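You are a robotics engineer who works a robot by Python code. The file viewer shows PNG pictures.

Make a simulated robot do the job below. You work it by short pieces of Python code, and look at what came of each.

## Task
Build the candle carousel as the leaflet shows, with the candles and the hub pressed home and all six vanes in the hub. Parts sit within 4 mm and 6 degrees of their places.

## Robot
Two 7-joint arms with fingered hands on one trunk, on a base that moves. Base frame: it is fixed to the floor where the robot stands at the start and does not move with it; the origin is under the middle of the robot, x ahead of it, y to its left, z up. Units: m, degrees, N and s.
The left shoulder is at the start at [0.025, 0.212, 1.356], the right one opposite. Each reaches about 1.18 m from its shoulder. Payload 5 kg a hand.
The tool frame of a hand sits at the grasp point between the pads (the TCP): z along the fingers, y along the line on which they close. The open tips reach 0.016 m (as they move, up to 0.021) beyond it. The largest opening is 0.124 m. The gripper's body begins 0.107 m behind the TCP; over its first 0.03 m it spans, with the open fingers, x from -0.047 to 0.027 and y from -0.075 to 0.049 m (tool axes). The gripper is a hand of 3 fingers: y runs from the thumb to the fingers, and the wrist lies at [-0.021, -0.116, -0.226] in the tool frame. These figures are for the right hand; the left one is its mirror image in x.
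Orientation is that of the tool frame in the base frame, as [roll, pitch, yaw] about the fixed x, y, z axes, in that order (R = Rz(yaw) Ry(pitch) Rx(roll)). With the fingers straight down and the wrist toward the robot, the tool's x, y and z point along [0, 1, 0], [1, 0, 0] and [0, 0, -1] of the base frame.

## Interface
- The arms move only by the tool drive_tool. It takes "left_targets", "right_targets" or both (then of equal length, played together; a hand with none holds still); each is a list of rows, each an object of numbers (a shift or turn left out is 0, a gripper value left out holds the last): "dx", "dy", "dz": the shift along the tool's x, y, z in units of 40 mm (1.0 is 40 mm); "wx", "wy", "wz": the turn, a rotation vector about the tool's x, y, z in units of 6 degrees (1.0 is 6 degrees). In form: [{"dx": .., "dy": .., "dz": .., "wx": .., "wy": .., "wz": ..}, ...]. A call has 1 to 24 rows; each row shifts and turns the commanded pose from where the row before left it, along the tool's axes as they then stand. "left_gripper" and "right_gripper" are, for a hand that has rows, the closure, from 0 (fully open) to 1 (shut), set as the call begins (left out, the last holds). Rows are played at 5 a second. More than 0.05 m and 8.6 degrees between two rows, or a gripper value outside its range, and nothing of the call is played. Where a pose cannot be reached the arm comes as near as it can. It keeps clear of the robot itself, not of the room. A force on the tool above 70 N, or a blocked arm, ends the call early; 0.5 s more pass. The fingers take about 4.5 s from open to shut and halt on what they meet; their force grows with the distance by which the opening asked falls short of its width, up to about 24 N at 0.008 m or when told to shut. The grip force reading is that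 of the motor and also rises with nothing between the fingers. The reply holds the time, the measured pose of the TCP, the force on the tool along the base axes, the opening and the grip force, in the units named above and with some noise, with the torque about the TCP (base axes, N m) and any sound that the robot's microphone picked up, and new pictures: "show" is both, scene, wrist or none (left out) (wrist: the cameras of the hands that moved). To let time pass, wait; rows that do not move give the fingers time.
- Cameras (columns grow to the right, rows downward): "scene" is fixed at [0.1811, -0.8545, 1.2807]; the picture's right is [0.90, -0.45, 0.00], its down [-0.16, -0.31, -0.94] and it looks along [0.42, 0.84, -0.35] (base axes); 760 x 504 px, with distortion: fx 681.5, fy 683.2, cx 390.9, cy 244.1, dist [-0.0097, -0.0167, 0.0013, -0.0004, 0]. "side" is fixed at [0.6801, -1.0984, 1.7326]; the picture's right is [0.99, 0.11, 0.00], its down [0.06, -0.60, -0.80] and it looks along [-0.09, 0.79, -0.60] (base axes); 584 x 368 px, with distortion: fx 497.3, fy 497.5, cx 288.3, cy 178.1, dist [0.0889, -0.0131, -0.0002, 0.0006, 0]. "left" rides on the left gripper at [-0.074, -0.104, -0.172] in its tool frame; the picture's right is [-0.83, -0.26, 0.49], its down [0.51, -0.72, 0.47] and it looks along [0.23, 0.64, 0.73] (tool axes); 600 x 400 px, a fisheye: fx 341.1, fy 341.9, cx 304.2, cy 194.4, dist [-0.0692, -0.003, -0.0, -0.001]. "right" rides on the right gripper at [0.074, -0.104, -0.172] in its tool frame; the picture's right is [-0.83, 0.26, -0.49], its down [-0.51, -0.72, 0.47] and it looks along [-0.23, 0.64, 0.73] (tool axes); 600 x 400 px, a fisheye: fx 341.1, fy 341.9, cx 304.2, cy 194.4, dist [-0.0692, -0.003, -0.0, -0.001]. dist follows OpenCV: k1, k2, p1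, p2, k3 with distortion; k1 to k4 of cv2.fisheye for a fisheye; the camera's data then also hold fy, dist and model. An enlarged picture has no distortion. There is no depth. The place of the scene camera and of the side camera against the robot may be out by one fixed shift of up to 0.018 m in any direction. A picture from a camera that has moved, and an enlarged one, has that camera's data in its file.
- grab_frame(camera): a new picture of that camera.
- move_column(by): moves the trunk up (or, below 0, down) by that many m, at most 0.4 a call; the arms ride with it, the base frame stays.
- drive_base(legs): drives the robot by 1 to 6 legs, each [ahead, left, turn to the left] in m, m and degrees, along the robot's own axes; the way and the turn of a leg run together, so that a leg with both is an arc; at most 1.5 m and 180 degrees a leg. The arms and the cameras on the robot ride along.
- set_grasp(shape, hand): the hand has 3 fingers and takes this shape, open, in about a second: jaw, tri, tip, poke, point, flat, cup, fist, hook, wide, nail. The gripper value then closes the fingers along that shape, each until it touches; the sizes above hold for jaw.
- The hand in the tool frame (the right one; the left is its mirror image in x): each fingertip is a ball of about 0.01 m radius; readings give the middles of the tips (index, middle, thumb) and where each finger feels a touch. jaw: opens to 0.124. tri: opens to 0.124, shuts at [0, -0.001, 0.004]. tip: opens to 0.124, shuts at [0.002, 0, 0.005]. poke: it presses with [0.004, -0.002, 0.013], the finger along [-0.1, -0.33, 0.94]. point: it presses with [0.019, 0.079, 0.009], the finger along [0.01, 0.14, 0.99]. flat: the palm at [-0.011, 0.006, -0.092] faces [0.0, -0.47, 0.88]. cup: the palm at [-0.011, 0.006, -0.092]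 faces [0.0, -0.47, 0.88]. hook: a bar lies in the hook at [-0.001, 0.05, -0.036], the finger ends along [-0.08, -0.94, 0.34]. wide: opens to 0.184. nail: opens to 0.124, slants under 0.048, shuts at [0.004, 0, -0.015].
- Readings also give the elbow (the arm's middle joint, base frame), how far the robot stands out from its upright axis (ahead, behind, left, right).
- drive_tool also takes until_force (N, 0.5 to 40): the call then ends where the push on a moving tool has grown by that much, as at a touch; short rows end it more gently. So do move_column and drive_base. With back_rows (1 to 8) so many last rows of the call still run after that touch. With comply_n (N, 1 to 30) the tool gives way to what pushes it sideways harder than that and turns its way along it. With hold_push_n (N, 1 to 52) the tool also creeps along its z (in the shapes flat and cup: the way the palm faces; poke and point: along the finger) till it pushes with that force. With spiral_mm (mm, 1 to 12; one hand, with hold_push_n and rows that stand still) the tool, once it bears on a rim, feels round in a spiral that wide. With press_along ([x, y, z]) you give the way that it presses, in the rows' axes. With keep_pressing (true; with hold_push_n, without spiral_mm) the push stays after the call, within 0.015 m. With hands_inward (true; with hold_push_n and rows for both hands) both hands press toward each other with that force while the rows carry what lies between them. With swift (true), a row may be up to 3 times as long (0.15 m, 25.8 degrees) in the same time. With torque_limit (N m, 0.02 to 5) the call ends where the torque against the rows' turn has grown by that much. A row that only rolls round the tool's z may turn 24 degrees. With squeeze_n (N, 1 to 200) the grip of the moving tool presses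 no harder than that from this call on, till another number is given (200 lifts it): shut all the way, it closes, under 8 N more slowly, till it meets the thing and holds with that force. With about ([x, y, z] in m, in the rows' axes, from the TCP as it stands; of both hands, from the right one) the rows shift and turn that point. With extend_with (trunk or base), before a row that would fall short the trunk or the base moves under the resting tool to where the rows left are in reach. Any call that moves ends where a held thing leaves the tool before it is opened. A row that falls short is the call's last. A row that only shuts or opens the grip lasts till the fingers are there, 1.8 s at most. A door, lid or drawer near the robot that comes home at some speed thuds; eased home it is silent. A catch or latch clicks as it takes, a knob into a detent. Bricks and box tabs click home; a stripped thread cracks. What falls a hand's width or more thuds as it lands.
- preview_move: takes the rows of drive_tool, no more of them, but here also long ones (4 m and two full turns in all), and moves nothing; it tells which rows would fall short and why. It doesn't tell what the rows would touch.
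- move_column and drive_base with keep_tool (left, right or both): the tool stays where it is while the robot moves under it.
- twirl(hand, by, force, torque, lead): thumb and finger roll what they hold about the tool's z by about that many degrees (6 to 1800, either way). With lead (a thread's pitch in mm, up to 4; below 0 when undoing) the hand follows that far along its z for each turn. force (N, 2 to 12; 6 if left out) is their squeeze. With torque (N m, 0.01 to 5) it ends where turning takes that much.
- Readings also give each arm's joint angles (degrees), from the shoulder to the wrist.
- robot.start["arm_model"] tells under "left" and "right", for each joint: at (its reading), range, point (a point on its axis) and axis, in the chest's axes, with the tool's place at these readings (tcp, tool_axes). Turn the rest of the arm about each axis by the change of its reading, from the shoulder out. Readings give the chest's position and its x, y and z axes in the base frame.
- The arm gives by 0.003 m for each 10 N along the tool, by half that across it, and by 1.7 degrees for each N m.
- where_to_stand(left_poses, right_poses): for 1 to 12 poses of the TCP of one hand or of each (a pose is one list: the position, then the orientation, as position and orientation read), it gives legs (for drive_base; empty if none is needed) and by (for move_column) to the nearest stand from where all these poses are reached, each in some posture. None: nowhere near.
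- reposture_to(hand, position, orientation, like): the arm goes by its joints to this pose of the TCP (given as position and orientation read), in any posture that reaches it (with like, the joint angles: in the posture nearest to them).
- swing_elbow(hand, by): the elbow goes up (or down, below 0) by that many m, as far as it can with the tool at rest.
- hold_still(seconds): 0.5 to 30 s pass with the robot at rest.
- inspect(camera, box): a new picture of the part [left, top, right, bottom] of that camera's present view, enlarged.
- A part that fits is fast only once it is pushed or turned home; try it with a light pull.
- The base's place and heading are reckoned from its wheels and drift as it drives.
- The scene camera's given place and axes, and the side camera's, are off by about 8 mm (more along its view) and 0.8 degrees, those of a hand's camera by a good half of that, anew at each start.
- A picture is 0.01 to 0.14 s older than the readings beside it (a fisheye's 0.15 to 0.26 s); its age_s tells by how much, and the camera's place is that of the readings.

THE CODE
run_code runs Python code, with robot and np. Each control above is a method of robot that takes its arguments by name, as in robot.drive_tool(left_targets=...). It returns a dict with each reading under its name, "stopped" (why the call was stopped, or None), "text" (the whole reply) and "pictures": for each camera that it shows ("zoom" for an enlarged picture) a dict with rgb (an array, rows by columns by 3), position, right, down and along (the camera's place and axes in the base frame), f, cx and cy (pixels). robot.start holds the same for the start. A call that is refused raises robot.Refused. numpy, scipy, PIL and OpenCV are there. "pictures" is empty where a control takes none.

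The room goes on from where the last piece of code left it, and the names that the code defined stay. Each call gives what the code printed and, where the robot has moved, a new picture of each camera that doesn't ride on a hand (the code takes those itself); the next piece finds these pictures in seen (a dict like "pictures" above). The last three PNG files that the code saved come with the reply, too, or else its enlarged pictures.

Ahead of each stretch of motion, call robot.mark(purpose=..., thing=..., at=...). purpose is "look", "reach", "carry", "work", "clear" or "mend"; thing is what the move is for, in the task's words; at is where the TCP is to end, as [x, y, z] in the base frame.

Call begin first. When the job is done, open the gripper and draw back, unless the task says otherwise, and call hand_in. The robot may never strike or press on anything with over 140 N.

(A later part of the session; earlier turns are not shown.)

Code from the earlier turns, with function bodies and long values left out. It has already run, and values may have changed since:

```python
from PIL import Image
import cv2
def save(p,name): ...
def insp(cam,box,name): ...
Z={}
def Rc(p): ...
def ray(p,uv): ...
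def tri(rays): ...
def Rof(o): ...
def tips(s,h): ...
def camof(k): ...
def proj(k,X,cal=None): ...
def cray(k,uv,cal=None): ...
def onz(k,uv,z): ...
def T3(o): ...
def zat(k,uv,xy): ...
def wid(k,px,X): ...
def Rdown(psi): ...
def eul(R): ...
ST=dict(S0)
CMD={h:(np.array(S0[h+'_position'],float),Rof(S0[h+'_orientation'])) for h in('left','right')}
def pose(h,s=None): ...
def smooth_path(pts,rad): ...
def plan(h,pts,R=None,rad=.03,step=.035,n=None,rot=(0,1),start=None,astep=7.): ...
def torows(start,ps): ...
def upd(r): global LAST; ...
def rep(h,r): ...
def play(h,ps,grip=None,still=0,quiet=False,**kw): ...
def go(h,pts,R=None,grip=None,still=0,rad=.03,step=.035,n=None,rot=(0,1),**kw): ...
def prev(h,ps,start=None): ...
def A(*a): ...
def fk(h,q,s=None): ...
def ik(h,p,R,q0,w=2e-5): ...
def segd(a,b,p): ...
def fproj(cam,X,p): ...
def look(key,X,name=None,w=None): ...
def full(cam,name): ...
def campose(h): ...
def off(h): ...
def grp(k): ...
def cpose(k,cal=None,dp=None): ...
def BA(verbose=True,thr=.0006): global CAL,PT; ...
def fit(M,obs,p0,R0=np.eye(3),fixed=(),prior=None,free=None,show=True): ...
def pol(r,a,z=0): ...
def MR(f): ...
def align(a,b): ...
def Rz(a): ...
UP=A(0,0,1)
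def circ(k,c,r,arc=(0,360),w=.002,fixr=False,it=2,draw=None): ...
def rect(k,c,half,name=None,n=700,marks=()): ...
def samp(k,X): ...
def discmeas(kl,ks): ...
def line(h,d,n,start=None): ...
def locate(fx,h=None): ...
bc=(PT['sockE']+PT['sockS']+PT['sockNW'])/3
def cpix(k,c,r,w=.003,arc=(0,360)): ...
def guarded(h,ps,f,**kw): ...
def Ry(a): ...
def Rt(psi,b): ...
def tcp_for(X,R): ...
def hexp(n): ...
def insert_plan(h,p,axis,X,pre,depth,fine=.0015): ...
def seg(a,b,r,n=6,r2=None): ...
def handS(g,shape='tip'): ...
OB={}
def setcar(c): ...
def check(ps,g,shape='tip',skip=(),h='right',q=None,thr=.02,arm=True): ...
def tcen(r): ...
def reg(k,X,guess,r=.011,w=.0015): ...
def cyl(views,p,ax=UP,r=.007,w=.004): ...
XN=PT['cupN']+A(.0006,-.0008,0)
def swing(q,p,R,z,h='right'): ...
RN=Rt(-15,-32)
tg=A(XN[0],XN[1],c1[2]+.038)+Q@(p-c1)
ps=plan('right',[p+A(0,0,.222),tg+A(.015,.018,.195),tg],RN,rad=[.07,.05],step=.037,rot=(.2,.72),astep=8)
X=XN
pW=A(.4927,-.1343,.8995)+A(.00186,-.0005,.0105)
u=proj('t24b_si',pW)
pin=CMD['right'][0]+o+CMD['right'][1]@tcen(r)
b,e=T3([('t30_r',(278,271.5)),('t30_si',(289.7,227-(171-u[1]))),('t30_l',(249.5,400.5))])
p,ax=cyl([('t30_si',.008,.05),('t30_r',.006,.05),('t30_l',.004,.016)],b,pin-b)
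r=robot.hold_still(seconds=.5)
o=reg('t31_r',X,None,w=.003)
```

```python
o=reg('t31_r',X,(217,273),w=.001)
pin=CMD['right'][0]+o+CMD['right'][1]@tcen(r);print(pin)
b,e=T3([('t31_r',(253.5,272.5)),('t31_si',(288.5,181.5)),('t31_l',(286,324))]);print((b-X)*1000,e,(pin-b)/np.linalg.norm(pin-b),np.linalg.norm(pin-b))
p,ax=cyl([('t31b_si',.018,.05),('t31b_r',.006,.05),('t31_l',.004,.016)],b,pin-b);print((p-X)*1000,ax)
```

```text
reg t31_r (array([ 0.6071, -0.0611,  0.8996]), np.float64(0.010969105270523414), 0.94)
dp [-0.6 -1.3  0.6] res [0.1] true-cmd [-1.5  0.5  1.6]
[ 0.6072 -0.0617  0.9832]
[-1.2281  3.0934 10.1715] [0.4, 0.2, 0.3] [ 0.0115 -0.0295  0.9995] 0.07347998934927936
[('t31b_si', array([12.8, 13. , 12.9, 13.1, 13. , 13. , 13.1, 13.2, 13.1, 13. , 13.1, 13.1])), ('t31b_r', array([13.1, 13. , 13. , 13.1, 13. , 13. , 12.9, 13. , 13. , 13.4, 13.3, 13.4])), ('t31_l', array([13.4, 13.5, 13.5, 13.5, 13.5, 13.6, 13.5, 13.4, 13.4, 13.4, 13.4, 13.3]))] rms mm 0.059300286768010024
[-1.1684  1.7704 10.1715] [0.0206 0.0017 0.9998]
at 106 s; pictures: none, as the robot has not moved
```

```python
robot.mark(purpose='work',thing='candle',at=(CMD['right'][0]-A(0,0,.027)).tolist())
ps=insert_plan('right',X+A(-.0015,.0027,.0102),A(.018,-.022,1),X,.003,.024,.0018)
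r=guarded('right',ps,12)
if r.get('heard')=='snap': r=guarded('right',line('right',A(0,0,.0035),5),4,still=2)
look('t32_r',X+A(0,0,.03),'a.png',200);look('t32_si',X+A(0,0,.03),'b.png');print(ST['right_elbow'])
```

```text
t=110.4 stop=stopped in row 19 (right hand): the force on the tool changed by as much as was asked; the commanded pose now lies on the row's line, as far along as the tool got pos=[ 0.6082 -0.0613  0.9582] err=[0.5862 2.6552 6.293 ] ori=[178.5, 32.8, 74.2] F=[-2.1, -0.4, 4.4] M=[0.02, -0.05, 0.02] gap=0.0129 gf=15.1
   tips=[[0.0032, 0.014, 0.0053], [-0.0123, -0.0034, -0.0709], [-0.0003, -0.0138, 0.0029]] q=[110.8, 13.7, -125.2, 107.4, 60.1, -97.0, 103.0] {'right_touch': [[0.0016, 0.0072, 0.0049], None, [0.0009, -0.0061, 0.0017]], "right joints allow a turn about the tool's z of": [80.0, -250.0], 'heard': 'snap', 'stopped in row 19 (right hand)': "the force on the tool changed by as much as was asked; the commanded pose now lies on the row's line, as far along as the tool got"}
travel z mm -27.8 cmd [ 0.6076 -0.064   0.9582]
t=111.9 stop=None pos=[ 0.6083 -0.0621  0.9606] err=[ 0.6862  1.8552 -1.146 ] ori=[178.5, 32.7, 74.2] F=[-0.9, 0.5, -2.6] M=[-0.01, 0.0, -0.01] gap=0.0127 gf=15.1
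   tips=[[0.0032, 0.014, 0.0053], [-0.0123, -0.0034, -0.0709], [0.0019, -0.0139, 0.0032]] q=[110.9, 13.9, -125.1, 107.7, 60.2, -97.1, 102.9] {'left_mean force': [-0.37, 0.18, -0.05], 'right_mean force': [-0.79, 0.25, -3.0], 'right_touch': [[0.0027, 0.0067, 0.0055], None, [0.0025, -0.0064, 0.0021]], "right joints allow a turn about the tool's z of": [80.0, -250.0]}
travel z mm 3.5 cmd [ 0.6076 -0.064   0.9617]
t32_r full px [268. 260.] pred [323.2 264.3]
t32_si full px [303. 188.] pred [293.3 189.3]
[0.4949, -0.2989, 1.4055]
at 112 s; pictures: scene, side, a.png, b.png
```

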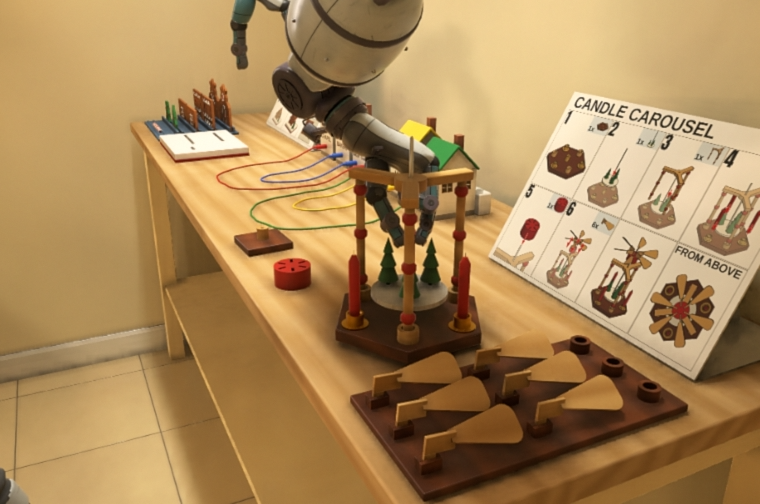

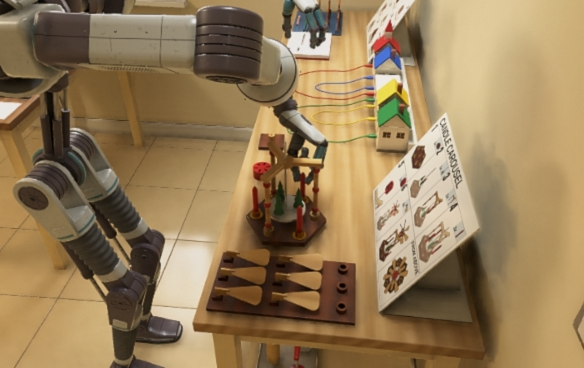

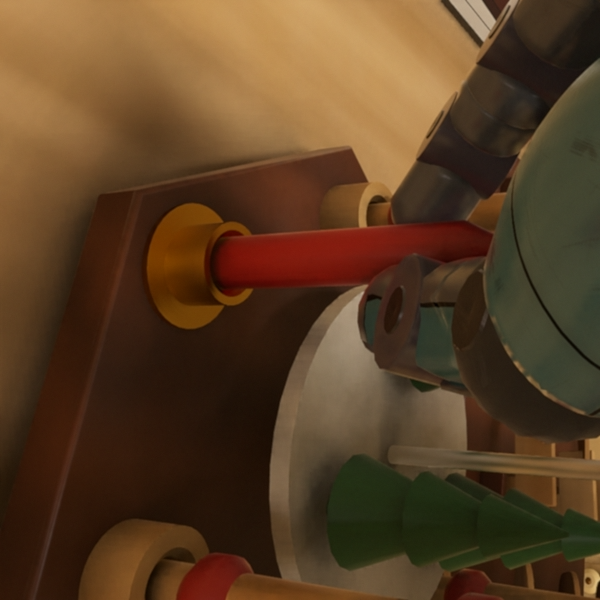

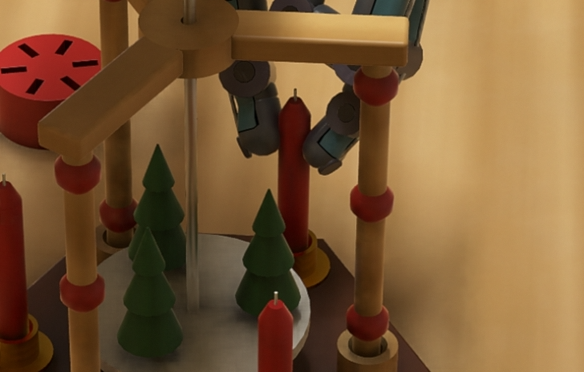

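```python
OB['canN']=np.array(seg(X,X+A(0,0,.078),.007,12))
robot.mark(purpose='clear',thing='candle',at=(CMD['right'][0]+A(.015,.045,.06)).tolist())
r=play('right',line('right',A(0,0,-.002),1),grip=.76,still=3)
hubc=np.mean([PT['hs%d'%i] for i in range(6)],0); print(hubc,circ('hub_sc',hubc,.0277),circ('hub_si',hubc,.0277))
RH=Rdown(15); o=A(-.0003,.0012,.0005); gH=A(hubc[0],hubc[1],.885)-RH@A(-.002,0,0)-o
robot.mark(purpose='reach',thing='hub',at=gH.tolist())
p,R=CMD['right']
ps=plan('right',[p+A(.015,.06,.06),gH+A(.02,-.005,.11),gH+A(0,0,.055)],RH,rad=[.04,.04],step=.025,rot=(.2,.95))
q=check(ps,.029,thr=.04);check([(gH+A(0,0,.055),RH),(gH,RH)],.124,'jaw',q=q,thr=.05)
```

```text
t=113.2 stop=None pos=[ 0.6079 -0.0632  0.9596] err=[ 0.2862  0.7552 -0.146 ] ori=[178.5, 32.8, 74.2] F=[-0.4, -0.8, 0.7] M=[-0.02, 0.02, 0.02] gap=0.0295 gf=0.1
   tips=[[0.0014, 0.0245, 0.0047], [-0.0118, -0.0048, -0.0625], [-0.0001, -0.0254, 0.0034]] q=[110.8, 13.8, -125.2, 107.6, 60.1, -97.0, 102.9] {'left_mean force': [0.02, -0.34, -0.33], 'right_mean force': [-0.28, 0.56, -0.03], "right joints allow a turn about the tool's z of": [80.0, -250.0]}
[0.478  0.0703 0.8914] (array([0.4779, 0.0701, 0.8914]), np.float64(0.0279385865584067), 0.98) (array([0.4781, 0.0703, 0.8914]), np.float64(0.02786079344269596), 0.93)
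14 rows; q [ 104.   22. -121.  129.   33.  -74.  109.] elbow [ 0.4783 -0.3655  1.3546] {('car', 'hand'): (0.0296, 'thumb0', 0), ('car', 'fore'): (0.0789, 'fore', 0), ('canN', 'hand'): (0.0063, 'thumb0', 0)}
2 rows; q [ 100.   21. -124.  126.   27.  -73.  110.] elbow [ 0.4791 -0.3575  1.3148] {('car', 'fore'): (0.0785, 'fore', 1)}
at 113 s; pictures: scene, side
```

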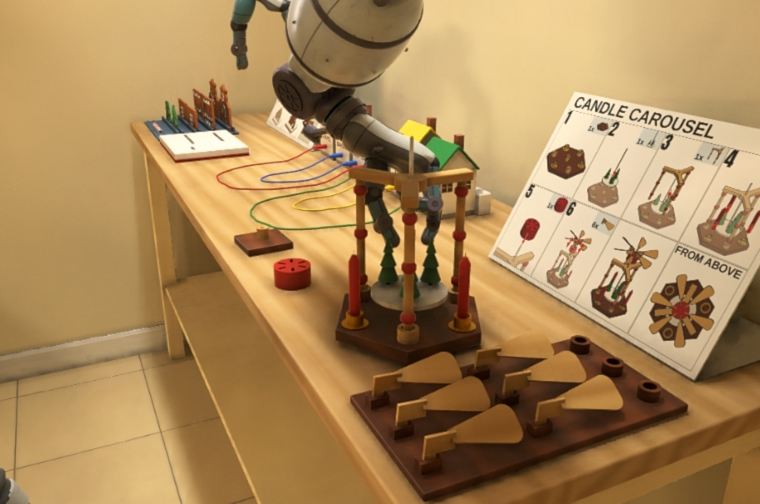

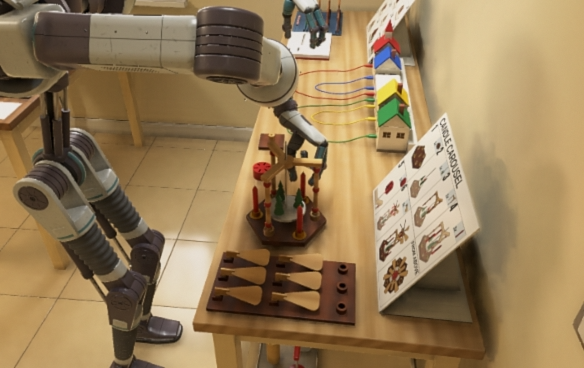

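```python
r=play('right',ps)
r=robot.set_grasp(shape='jaw',hand='right');upd(r);rep('right',r);print(ST['right_elbow'])
top=A(.5709,-.1315,1.116)
look('t33_r',hubc,'a.png',130);look('t33_sc',top-A(0,0,.025),'b.png');look('t33_si',top-A(0,0,.025),'c.png');look('t33b_sc',bc+A(0,0,.03),None,220);look('t33b_si',bc+A(0,0,.04),None,110)
```

```text
t=116.5 stop=None pos=[0.4778 0.0724 0.9383] err=[ 0.0598  1.3277 -1.2   ] ori=[-179.8, 0.0, 105.0] F=[-1.0, 0.9, 0.7] M=[0.03, 0.01, -0.03] gap=0.0321 gf=0.0
   tips=[[0.0015, 0.0248, 0.0053], [-0.0135, -0.004, -0.0574], [0.0001, -0.0262, 0.0028]] q=[104.8, 22.0, -121.0, 129.2, 33.2, -73.9, 109.4] {"right joints allow a turn about the tool's z of": [80.0, -80.0]}
t=117.4 stop=None pos=[0.4779 0.0723 0.9382] err=[ 0.1598  1.2277 -1.3   ] ori=[-179.8, 0.0, 105.0] F=[-0.4, 0.0, -0.8] M=[0.01, 0.01, 0.03] gap=0.115 gf=0.1
   tips=[[0.0085, 0.0679, 0.0044], [-0.0156, 0.064, 0.0051], [-0.0003, -0.071, 0.0034]] q=[104.8, 22.0, -121.0, 129.2, 33.3, -73.9, 109.3] {}
[0.4805, -0.3603, 1.3566]
t33_r full px [279. 278.] pred [314.  272.9]
t33_sc full px [412. 157.] pred [383.5 256.2]
t33_si full px [286. 150.] pred [293.8 190.5]
t33b_sc full px [408. 280.] pred [379.9 254.6]
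t33b_si full px [285. 200.] pred [294.3 187.9]
at 118 s; pictures: scene, side, a.png, b.png, c.png
```

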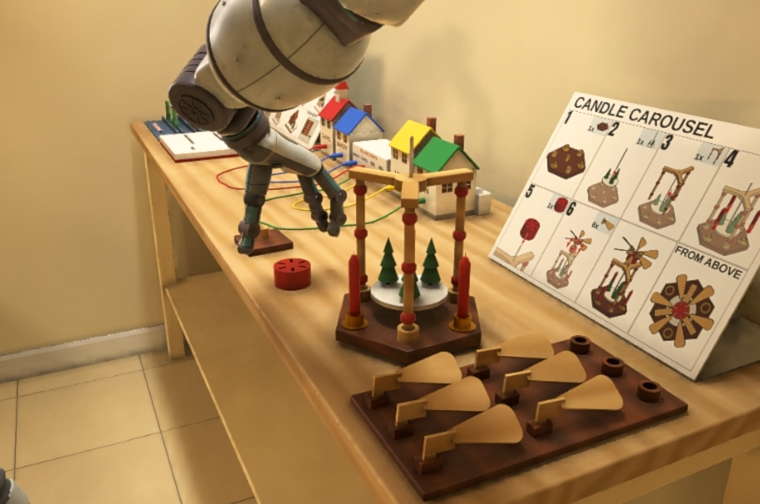

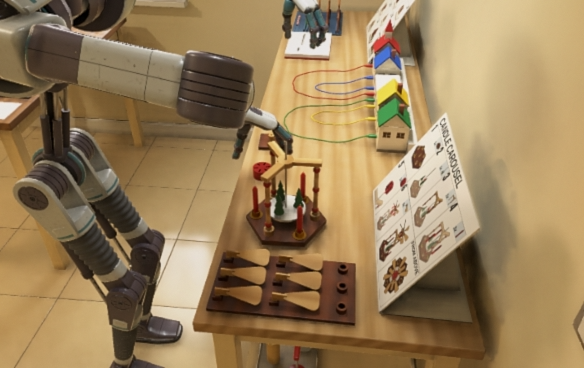

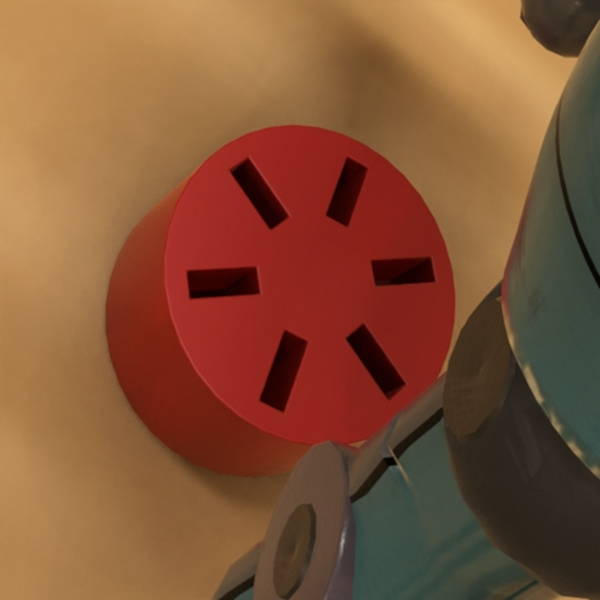

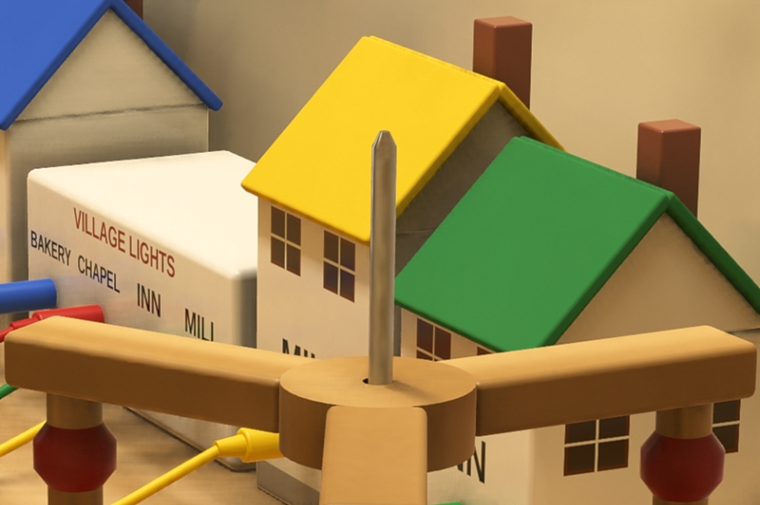

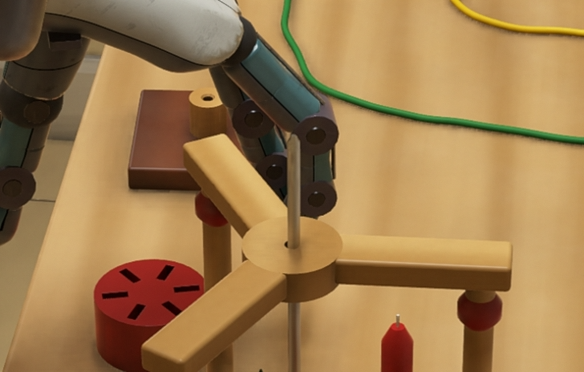

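```python
sc_=[[(229,170),(248,158),(289,217),(271,230)],[(348,157),(368,168),(346,226),(326,216)],[(431,257),(435,282),(374,286),(371,260)],[(346,338),(364,323),(406,384),(389,400)],[(286,329),(308,341),(283,412),(259,401)],[(257,267),(260,294),(189,298),(187,270)]]
fx=[]
for i in range(6):
    u=proj('t33_r',PT['hs%d'%i]); c=min(sc_,key=lambda c:np.linalg.norm(u-np.mean(c,0))); fx.append(('hs%d'%i,'t33_r',tuple(np.mean(c,0))))
o=locate(fx)
print(np.mean([[np.linalg.norm(onz('t33_r',c[i],hubc[2])-onz('t33_r',c[(i+1)%4],hubc[2])) for i in range(4)] for c in sc_],0)*1000)
print(T3([('t33_sc',(384,131.5)),('t33_si',(293.5,135))]),circ('t33_si',A(.57,-.131,1.0648),.02),circ('t33_sc',A(.57,-.131,1.0648),.02))
gH=A(hubc[0],hubc[1],.885)-RH@A(-.002,0,0)-o
r=go('right',[gH],grip=.42,n=9,still=1)
r=play('right',[],grip=1,still=2,squeeze_n=20)
look('t34_r',hubc,'a.png',170);look('t34_sc',hubc,'b.png');save(Z['t33b_si'],'c.png')
```

```text
dp [0.2 0.8 0. ] res [0.  0.1 0.1 0.1 0.1 0.1] true-cmd [-1.1  1.3 -0.1]
[ 4.5126 12.6752  4.4867 12.7291]
(array([ 0.5708, -0.1309,  1.1162]), [0.1, 0.1]) (array([ 0.5701, -0.1308,  1.0648]), np.float64(0.020028287269722826), 0.94) (array([ 0.5708, -0.1302,  1.0648]), np.float64(0.0200472109584991), 0.88)
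t=119.7 stop=None pos=[0.4789 0.073  0.8846] err=[ 0.3333  2.0055 -0.5453] ori=[-179.7, 0.0, 105.0] F=[0.9, 0.3, -0.4] M=[-0.02, 0.02, 0.02] gap=0.0728 gf=0.0
   tips=[[0.0075, 0.0453, 0.0055], [-0.0156, 0.0454, 0.0051], [0.0003, -0.0473, 0.0039]] q=[99.9, 20.9, -123.6, 125.3, 27.8, -72.6, 110.4] {"right joints allow a turn about the tool's z of": [80.0, -80.0]}
t=121.5 stop=None pos=[0.4786 0.0727 0.8843] err=[ 0.0333  1.7055 -0.8453] ori=[-179.8, 0.0, 105.0] F=[0.8, -0.1, 1.0] M=[0.03, 0.01, 0.02] gap=0.0465 gf=20.0
   tips=[[0.0089, 0.0322, 0.0052], [-0.0163, 0.0313, 0.0054], [0.0013, -0.0364, 0.004]] q=[99.8, 20.9, -123.6, 125.3, 27.7, -72.6, 110.4] {'left_mean force': [0.09, -0.24, -0.11], 'right_mean force': [-0.37, -0.13, 0.22], 'right_touch': [[0.0065, 0.0246, 0.0046], [-0.0133, 0.0255, 0.0053], [-0.0006, -0.0273, 0.0036]], "right joints allow a turn about the tool's z of": [80.0, -80.0]}
t34_r full px [321. 256.] pred [291.2 275.5]
t34_sc full px [292. 265.] pred [380.1 254.9]
at 122 s; pictures: scene, side, a.png, b.png, c.png
```

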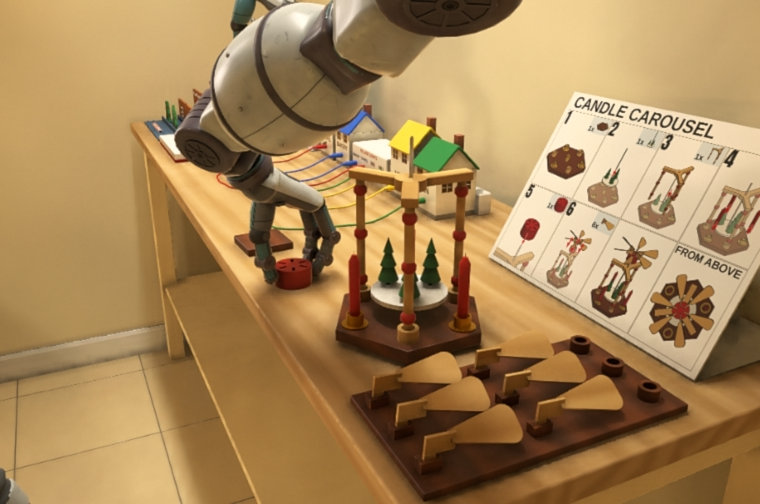

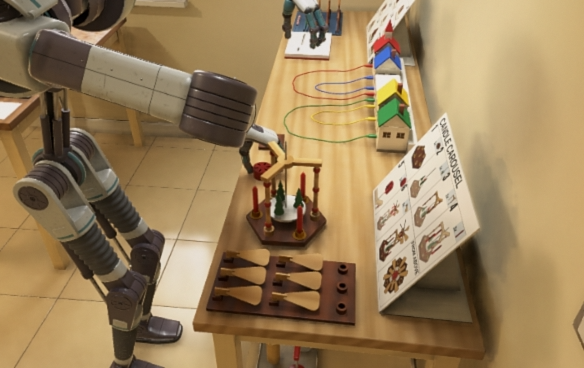

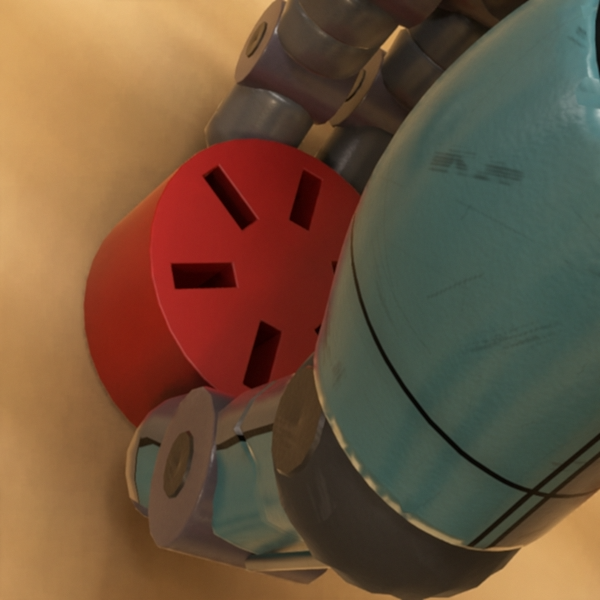

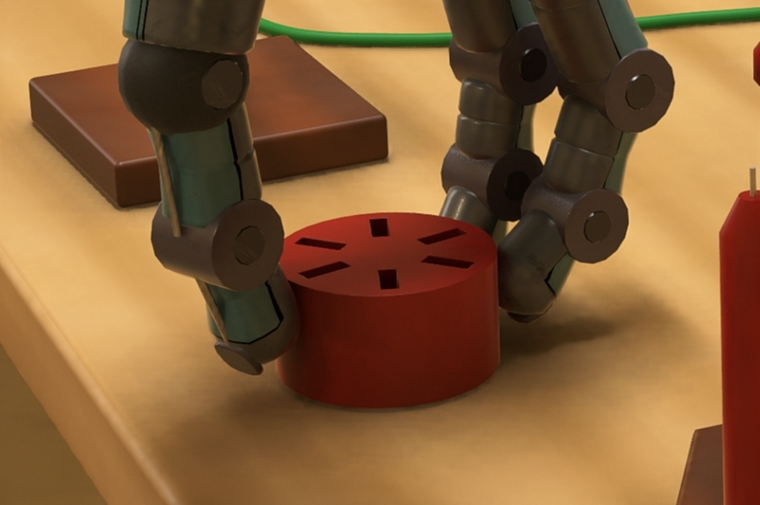

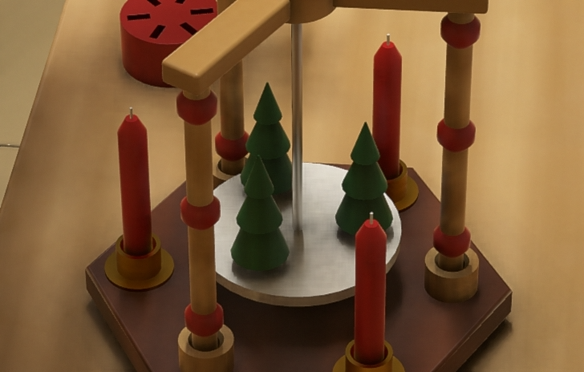

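```python
top=A(.5708,-.1309,1.1162); hc2=circ('t34_sc',hubc,.0279)[0];print(hc2)
p,R=CMD['right'];Q=Rz(16.4); tg=top+A(0,0,.036)+Q@(p-hc2)
robot.mark(purpose='carry',thing='hub',at=(tg-A(0,0,.025)).tolist())
ps=plan('right',[p+A(0,0,.2),tg+A(-.02,.045,.028),tg+A(0,0,.022),tg],Q@R,rad=[.1,.04,.015],step=.032,rot=(.2,.9))
check(ps,.05,'jaw',thr=.04);O=OB['car']
cl=[round(float(min((np.linalg.norm(O[:,:3]-(q+pol(rr,a,-.024)),axis=1)-O[:,3]).min() for a in range(0,360,30) for rr in(0,.014,.028))),3) for q,_ in ps];print(cl)
assert min(cl[:-3])>.012
r=play('right',ps,still=4)
look('t35_sc',top+A(0,0,.0),'a.png',150);look('t35_r',top-A(0,0,.015),'b.png',190);look('t35_si',top,'c.png');look('t35_l',top,None,120)
```

```text
[0.4795 0.0707 0.8914]
17 rows; q [ 129.   57. -118.  129.   69.  -49.   50.] elbow [ 0.2884 -0.596   1.4683] {('car', 'hand'): (0.0297, 'index0', 16)}
[0.114, 0.112, 0.112, 0.112, 0.112, 0.108, 0.093, 0.074, 0.057, 0.046, 0.046, 0.058, 0.04, 0.029, 0.023, 0.008, 0.003]
t=125.9 stop=None pos=[ 0.5701 -0.1297  1.1462] err=[0.2698 1.2091 0.2153] ori=[-179.9, -0.1, 121.1] F=[-0.5, -0.5, 0.1] M=[0.01, 0.02, 0.01] gap=0.0465 gf=20.4
   tips=[[0.009, 0.0306, 0.0048], [-0.0163, 0.0313, 0.0054], [0.0013, -0.0364, 0.004]] q=[130.0, 56.5, -119.9, 129.6, 68.8, -48.8, 51.2] {'left_mean force': [0.15, -0.07, -0.13], 'right_mean force': [0.24, -0.21, -0.19], 'right_touch': [[0.0074, 0.0252, 0.005], [-0.0144, 0.0255, 0.0048], [-0.0011, -0.0281, 0.004]], "right joints allow a turn about the tool's z of": [140.0, -210.0]}
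t35_sc full px [412. 136.] pred [382.9 254.1]
t35_r full px [280. 276.] pred [317.5 260.3]
t35_si full px [286. 141.] pred [293.5 189.2]
t35_l full px [487. -51.] pred [ 361.7 -136.1]
at 126 s; pictures: scene, side, a.png, b.png, c.png
```

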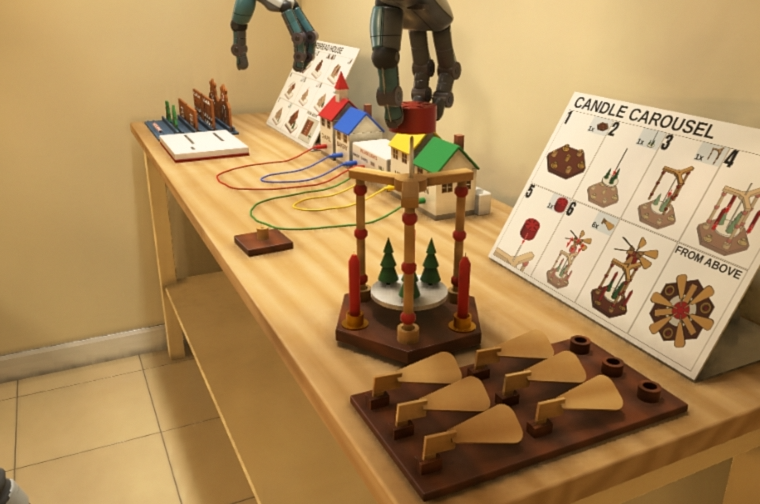

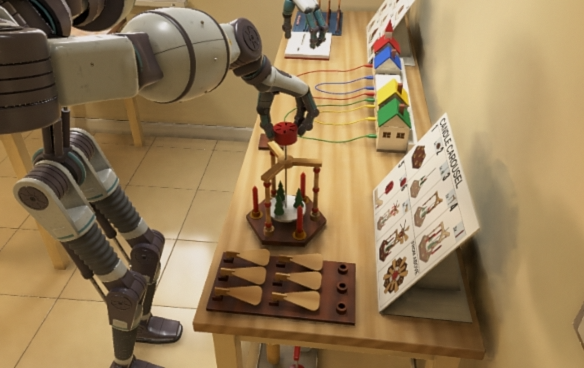

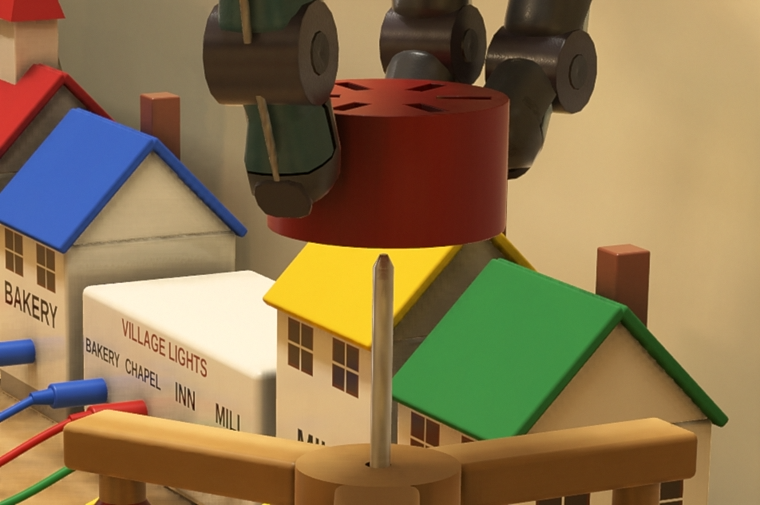

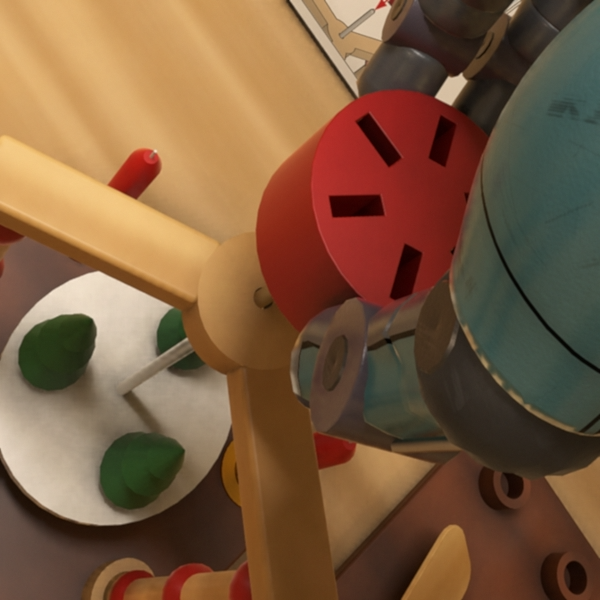

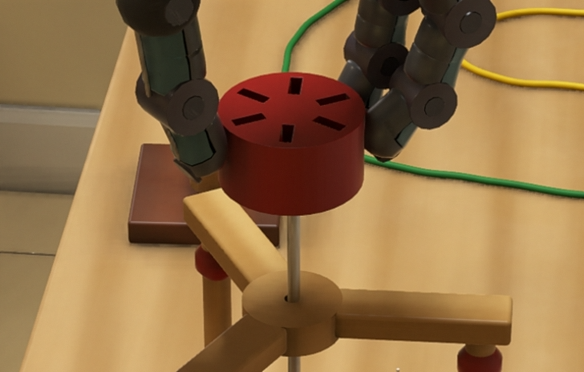

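```python
MH={'s%d'%i:pol(.0175,60*i) for i in range(6)};MH['c']=A(0,0,0);MH['b']=A(0,0,-.03)
PT['fd']=A(.5702,-.1309,1.0649)
fx=[('fd','t35_r',cpix('t35_r',PT['fd'],.02,.002,(60,230)))]
ob=[('s1','t35_si',(295.5,85.5)),('s0','t35_si',(333,100)),('s5','t35_si',(328.5,124)),('s4','t35_si',(287,134)),('s3','t35_si',(249,120)),('s2','t35_si',(254,96)),
('s1','t35_r',(379,139.5)),('s0','t35_r',(442.5,140.5)),('s2','t35_r',(356.5,205.5)),('s3','t35_r',(406.5,273)),('c','t35_sc',(389,98)),('b','t35_sc',(387,224))]
p,R,_=fit(MH,ob,top+A(0,0,.036),Rz(31.7),fixed=fx);b=p+R@MH['b'];print((b-top)*1000,R[:,2])
print(circ('t35_sc',p,.0279,(240,400),fixr=True),circ('t35_sc',b,.0279,(170,320),fixr=True),circ('t35_si',p,.0279,fixr=True),circ('t35_si',b,.0279,(190,350),fixr=True))
```

```text
circ t35_r [ 0.5703 -0.1315  1.0649] 20.04 0.98
  res s5 t35_si [ 0.5 -0.3 -0. ]
  res b t35_sc [-0.1  0.5  0.1]
p [ 0.5705 -0.1331  1.1532] eul [-0.15  0.05 31.05] free [] sd mm [0.16 0.25 0.19] deg [0.77 0.52 0.45] dp [array([-0.2,  0.3,  0.1])]
[-0.3333 -2.2946  7.0239] [-0.0006  0.0028  1.    ]
(array([ 0.5706, -0.1328,  1.1532]), 0.0279, 0.61) (array([ 0.5713, -0.1315,  1.1232]), 0.0279, 0.81) (array([ 0.5704, -0.1334,  1.1532]), 0.0279, 0.84) (array([ 0.5702, -0.1326,  1.1232]), 0.0279, 0.98)
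at 126 s; pictures: none, as the robot has not moved
```

```python
robot.mark(purpose='work',thing='hub',at=(CMD['right'][0]-A(0,0,.027)).tolist())
ps=insert_plan('right',top+A(-.0002,-.002,.0072),UP,top,.002,.031,.00175)
r=guarded('right',ps,12)
look('t36_sc',top+A(0,0,-.02),'a.png',150);look('t36_si',top-A(0,0,.02),'c.png')
```

```text
t=129.7 stop=stopped in row 17 (right hand): the force on the tool changed by as much as was asked; the commanded pose now lies on the row's line, as far along as the tool got pos=[ 0.5707 -0.1269  1.1276] err=[ 0.6698  2.0091 19.8153] ori=[179.6, 0.0, 121.0] F=[-0.6, 0.2, 3.4] M=[-0.01, 0.02, 0.02] gap=0.0461 gf=20.4
   tips=[[0.0084, 0.0312, 0.0049], [-0.0154, 0.0321, 0.0053], [0.0, -0.0361, 0.0036]] q=[127.3, 56.3, -119.6, 129.8, 64.8, -48.2, 53.3] {'right_touch': [[0.006, 0.0247, 0.0064], [-0.0135, 0.0245, 0.0062], [-0.0016, -0.0289, 0.0038]], "right joints allow a turn about the tool's z of": [140.0, -210.0], 'heard': 'snap', 'stopped in row 17 (right hand)': "the force on the tool changed by as much as was asked; the commanded pose now lies on the row's line, as far along as the tool got"}
travel z mm -18.6 cmd [ 0.57   -0.1289  1.1274]
t36_sc full px [411. 152.] pred [381.5 254. ]
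t36_si full px [286. 148.] pred [293.6 190.5]
at 130 s; pictures: scene, side, a.png, c.png
```

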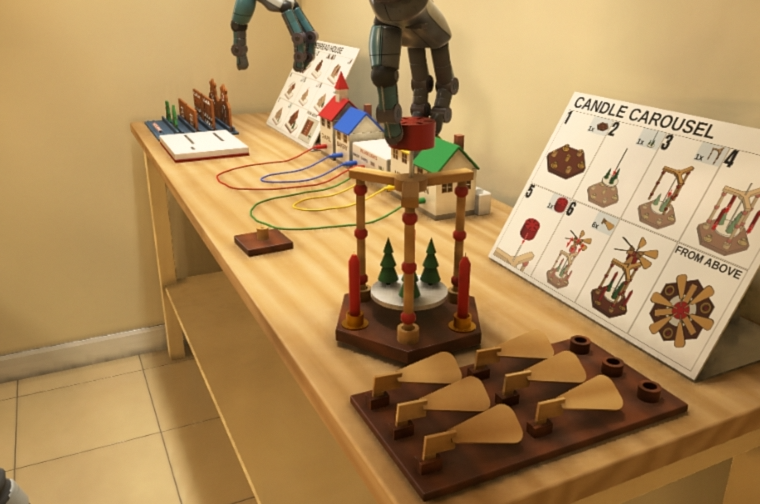

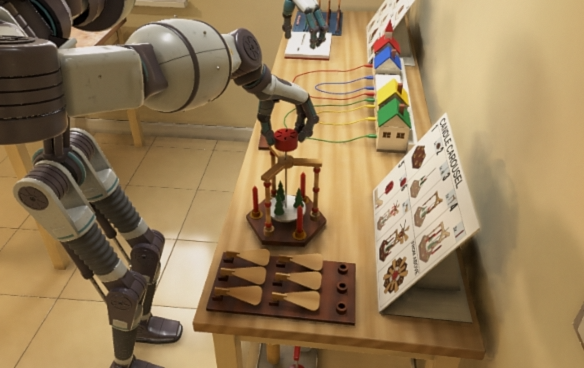

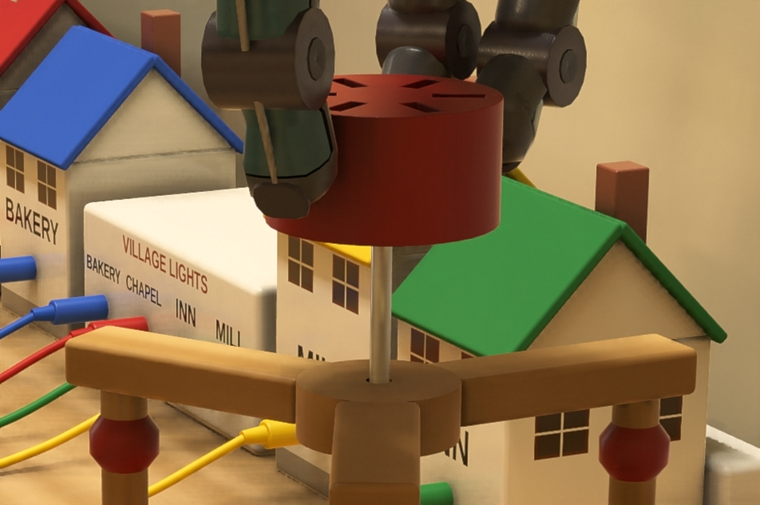

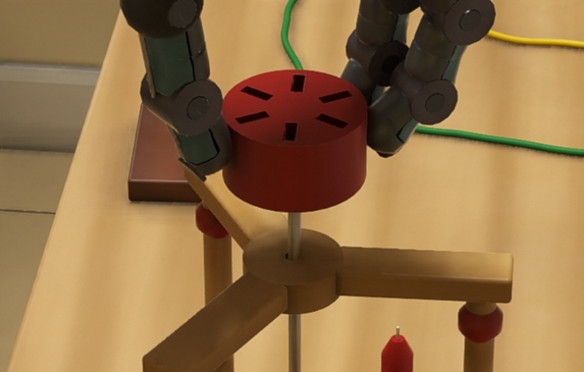

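```python
look('t36b_sc',bc+A(0,0,.05),None,150)
r=play('right',line('right',A(0,0,.0045),3),still=2)
look('t37b_sc',bc+A(0,0,.05),None,150)
Image.fromarray(np.concatenate([Z['t36b_sc']['rgb'][:,180:580],Z['t37b_sc']['rgb'][:,180:580]],1).astype('uint8')).save('a.png')
save(Z['vA3_sc'],'b.png');save(Z['vB3_sc'],'c.png')
```

```text
t36b_sc full px [408. 265.] pred [381.3 256. ]
t=130.8 stop=None pos=[ 0.5702 -0.1291  1.1296] err=[ 0.1698 -0.1909 -2.2847] ori=[179.6, 0.0, 121.0] F=[-0.1, -0.6, -0.6] M=[0.02, 0.01, -0.02] gap=0.0455 gf=20.0
   tips=[[0.0084, 0.0312, 0.0049], [-0.0154, 0.0321, 0.0053], [0.0, -0.0361, 0.0036]] q=[127.5, 56.5, -119.5, 129.9, 65.4, -48.4, 52.9] {'left_mean force': [-0.15, 0.0, 0.16], 'right_mean force': [0.18, 0.01, -1.08], 'right_touch': [[0.0059, 0.0248, 0.0065], [-0.0127, 0.0253, 0.0061], [-0.0008, -0.0292, 0.0036]], "right joints allow a turn about the tool's z of": [120.0, -210.0]}
t37b_sc full px [408. 265.] pred [381.3 256. ]
at 131 s; pictures: scene, side, a.png, b.png, c.png
```

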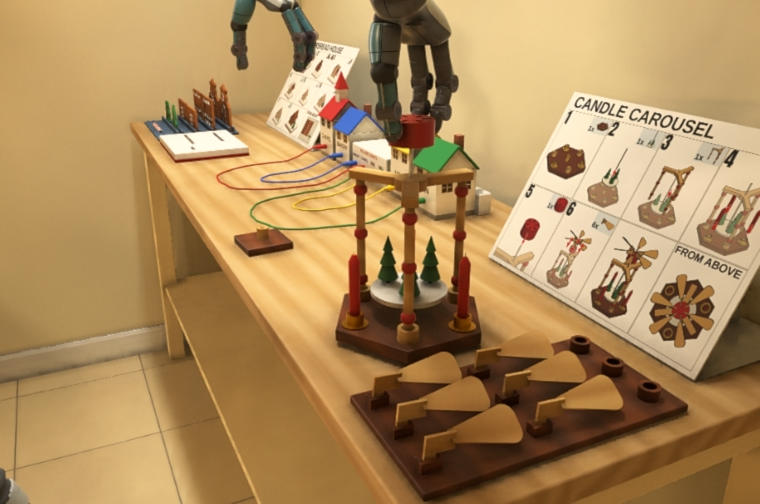

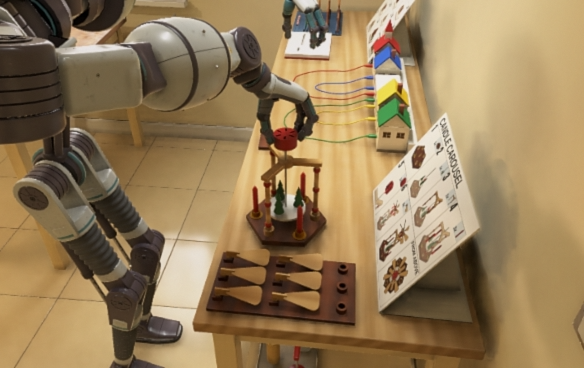

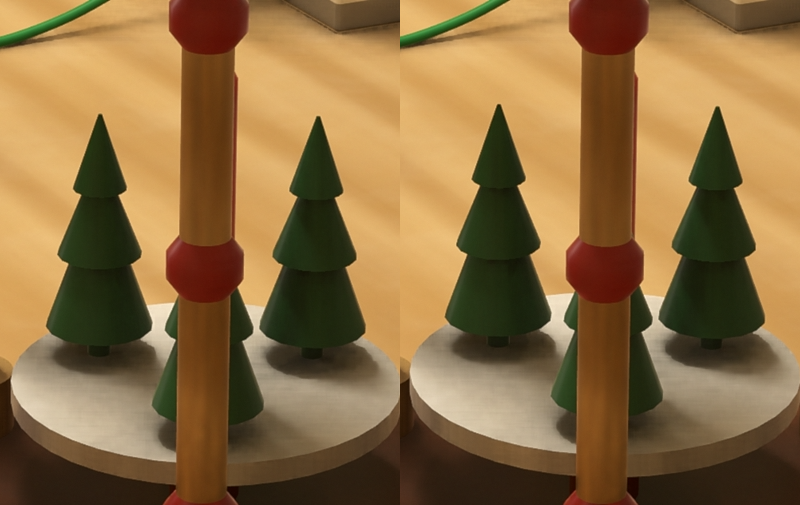

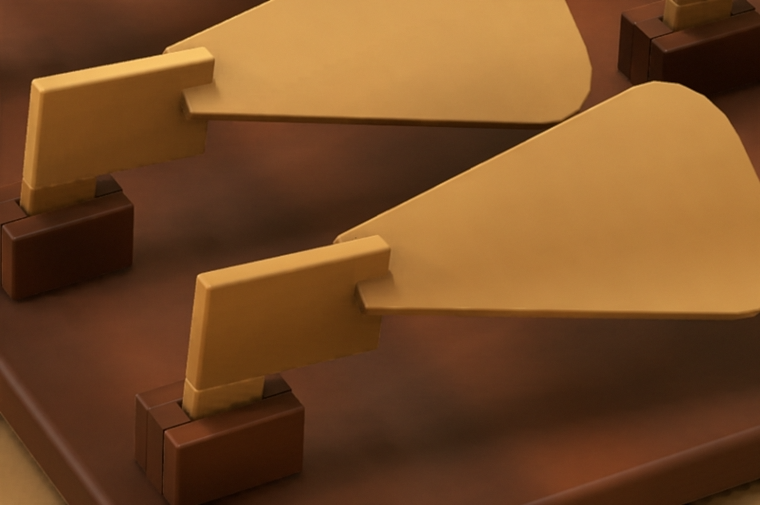

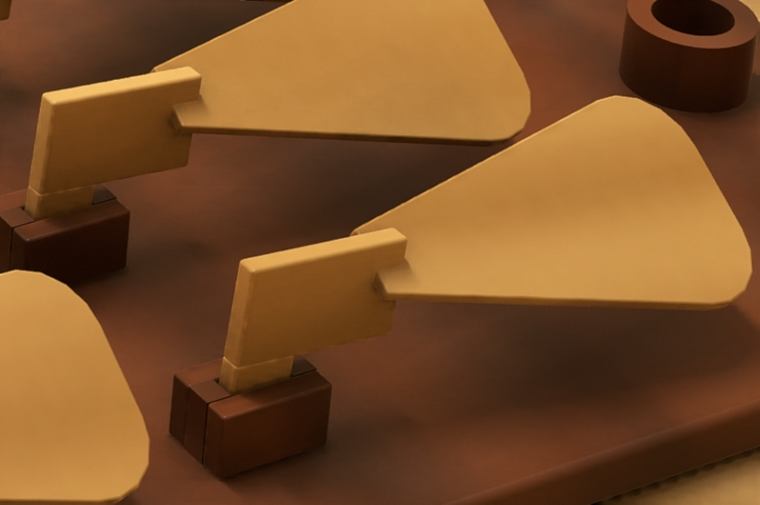

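```python
look('wB3_sc',A(.622,-.402,.897),'a.png',135);look('wB3_si',A(.62,-.402,.897),'b.png',62);save(Z['v_r23'],'c.png')
```

```text
wB3_sc full px [579. 398.] pred [380.9 254.3]
wB3_si full px [295. 298.] pred [292.1 187.3]
at 131 s; pictures: a.png, b.png, c.png
```

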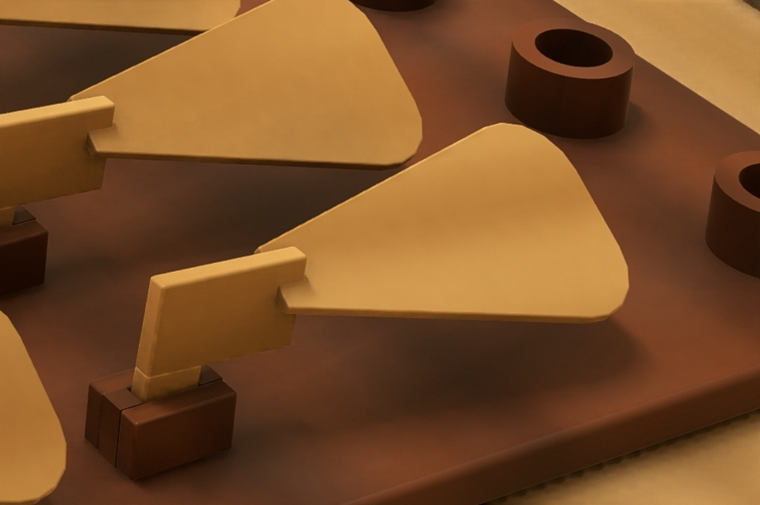

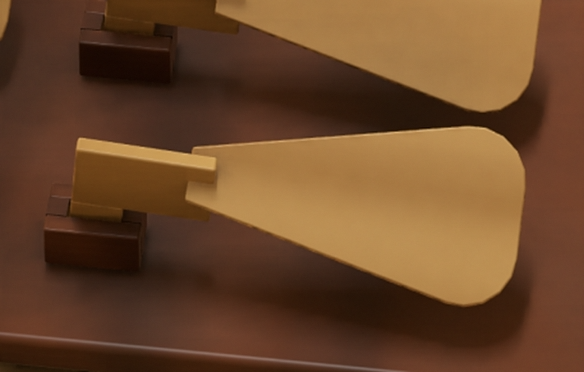

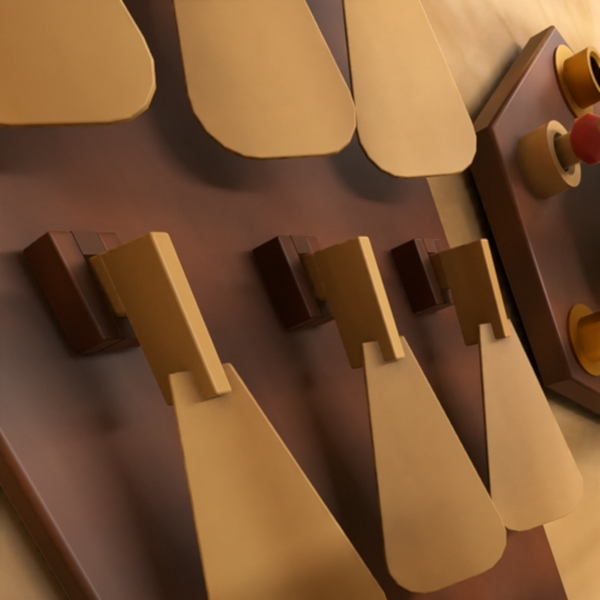

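```python
VP=dict(TIN=[(160,285),(76.5,149),(150,232)],TIF=[(151,275),(78,137.5),(168,232)],TON=[(306.5,256),(215,168),(215,396)],TOF=[(296,246),(216,157),(231,392)],BIN=[(147,378),(72,203),(102,255)],BON=[(291.5,343),(208,220.5),(168,405)],RN=[(287,309),(186,197),(169,374)],RF=[(260,245),(194,147),(229,363)],WN=[(200,366),(123,209),(128,315)])
ks=['wB3_sc','wB3_si','v_r23']
def MVf(f):
    L,H,t,w,xr,yn,zn,yf,zf=f
    return dict(TIN=A(0,-t/2,H),TIF=A(0,t/2,H),TON=A(L,-t/2,H),TOF=A(L,t/2,H),BIN=A(0,-t/2,0),BON=A(L,-t/2,0),WN=A(w,-t/2,0),RN=A(xr,yn,zn),RF=A(xr,yf,zf))
ob=[(n,k,uv) for n in VP for k,uv in zip(ks,VP[n])]
pv,Rv,fv=fit(MVf,ob,A(.57,-.402,.887),free=[.031,.02,.004,.012,.026,-.006,.01,.006,.018]);print(fv*1000)
# blade outline from the side picture, on planes of several rolls, against the other two pictures
out_si=[(186,197),(300,244),(436,299.5),(452,304.5),(468,306),(485,302.5),(501,292),(511,279),(516,263),(525,187),(523,167),(516,151),(502,137),(486,128),(470,126),(452,126.5),(300,138.5),(194,147)]
Mv=MVf(fv); c0=(Mv['RN']+Mv['RF'])/2
def onplane(k,uv,c,n):
    o,d=cray(k,uv); return o+d*((c-o)@n)/(d@n)
out_sc=[(287,309),(440,313),(575,316.5),(598,317),(612,313),(623,301),(628,287),(628,268),(619,245),(572,167),(558,147),(541,134),(520,124),(501,123),(484,127),(466,136),(370,186.5),(260,245)]
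import matplotlib; matplotlib.use('Agg'); import matplotlib.pyplot as plt
fig,axs=plt.subplots(3,1,figsize=(8,10))
for ax_,ro in zip(axs,(25,30,35)):
    n=A(0,-np.sin(np.radians(ro)),np.cos(np.radians(ro)));e=A(0,n[2],-n[1])
    for k,oo in(('wB3_si',out_si),('wB3_sc',out_sc),('v_r23',[(205,599),(169,374),(229,363),(385,599)])):
        q=np.array([Rv.T@(onplane(k,uv,pv+Rv@c0,Rv@n)-pv)-c0 for uv in oo]);ax_.plot((q[:,0]+c0[0])*1000,q@e*1000,'.-')
        if ro==30: print(k,np.c_[(q[:,0]+c0[0])*1000,q@e*1000].round(1).tolist())
    ax_.set_aspect(1);ax_.grid()
plt.savefig('a.png');plt.close()
```

```text
res TON v_r23 [ 0.3 -0.4  0.1]
  res BIN wB3_si [-0.  -0.6  0.1]
p [ 0.5697 -0.4017  0.8878] eul [ 0.61  4.38 -1.36] free [ 0.0317  0.0184  0.0034  0.0119  0.0259 -0.0051  0.0108  0.0042  0.018 ] sd mm [0.21 0.3  0.3 ] deg [0.81 0.44 0.46] dp [array([-0.3,  1.4,  0.7])]
[31.6888 18.3775  3.3833 11.8817 25.8903 -5.0555 10.807   4.1689 18.0065]
Traceback (most recent call last):
  File "code74", line 14, in <module>
    import matplotlib; matplotlib.use('Agg'); import matplotlib.pyplot as plt
    ^^^^^^^^^^^^^^^^^
ModuleNotFoundError: No module named 'matplotlib'
at 131 s; pictures: none, as the robot has not moved
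```

```python
im=np.full((900,900,3),255,np.uint8)
for j,ro in enumerate((30,35,40)):
    n=A(0,-np.sin(np.radians(ro)),np.cos(np.radians(ro)));e=A(0,n[2],-n[1])
    for (k,oo),col in zip((('wB3_si',out_si),('wB3_sc',out_sc),('v_r23',[(205,599),(169,374),(229,363),(385,599)])),((255,0,0),(0,0,255),(0,160,0))):
        q=np.array([Rv.T@(onplane(k,uv,pv+Rv@c0,Rv@n)-pv)-c0 for uv in oo]);w=np.c_[(q[:,0]+c0[0])*1000,q@e*1000]
        cv2.polylines(im,[np.int32(np.c_[w[:,0]*6.5,150+300*j-w[:,1]*6.5])],False,col,1,cv2.LINE_AA)
        if ro==35: print(k,w.round(1).tolist())
Image.fromarray(im).save('a.png');print(c0)
```

```text
wB3_si [[26.1, -5.4], [53.0, -11.8], [85.0, -19.2], [88.7, -19.8], [92.3, -19.5], [96.0, -18.2], [99.2, -15.4], [101.1, -12.3], [101.7, -8.7], [101.5, 8.2], [100.5, 12.5], [98.5, 15.8], [94.9, 18.4], [91.1, 19.8], [87.4, 19.7], [83.4, 19.0], [49.7, 11.2], [26.2, 5.8]]
wB3_sc [[25.7, -6.0], [56.3, -12.5], [84.1, -18.3], [88.9, -19.3], [92.3, -19.1], [96.0, -17.5], [98.5, -15.2], [100.6, -11.9], [101.2, -7.4], [99.5, 8.5], [98.7, 12.8], [96.4, 15.8], [92.9, 18.4], [88.8, 19.3], [84.7, 19.2], [79.8, 18.2], [54.3, 12.4], [26.1, 6.0]]
v_r23 [[74.1, -17.2], [25.8, -5.8], [25.9, 5.8], [88.4, 19.5]]
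[ 0.0259 -0.0004  0.0144]
at 131 s; pictures: a.png
```

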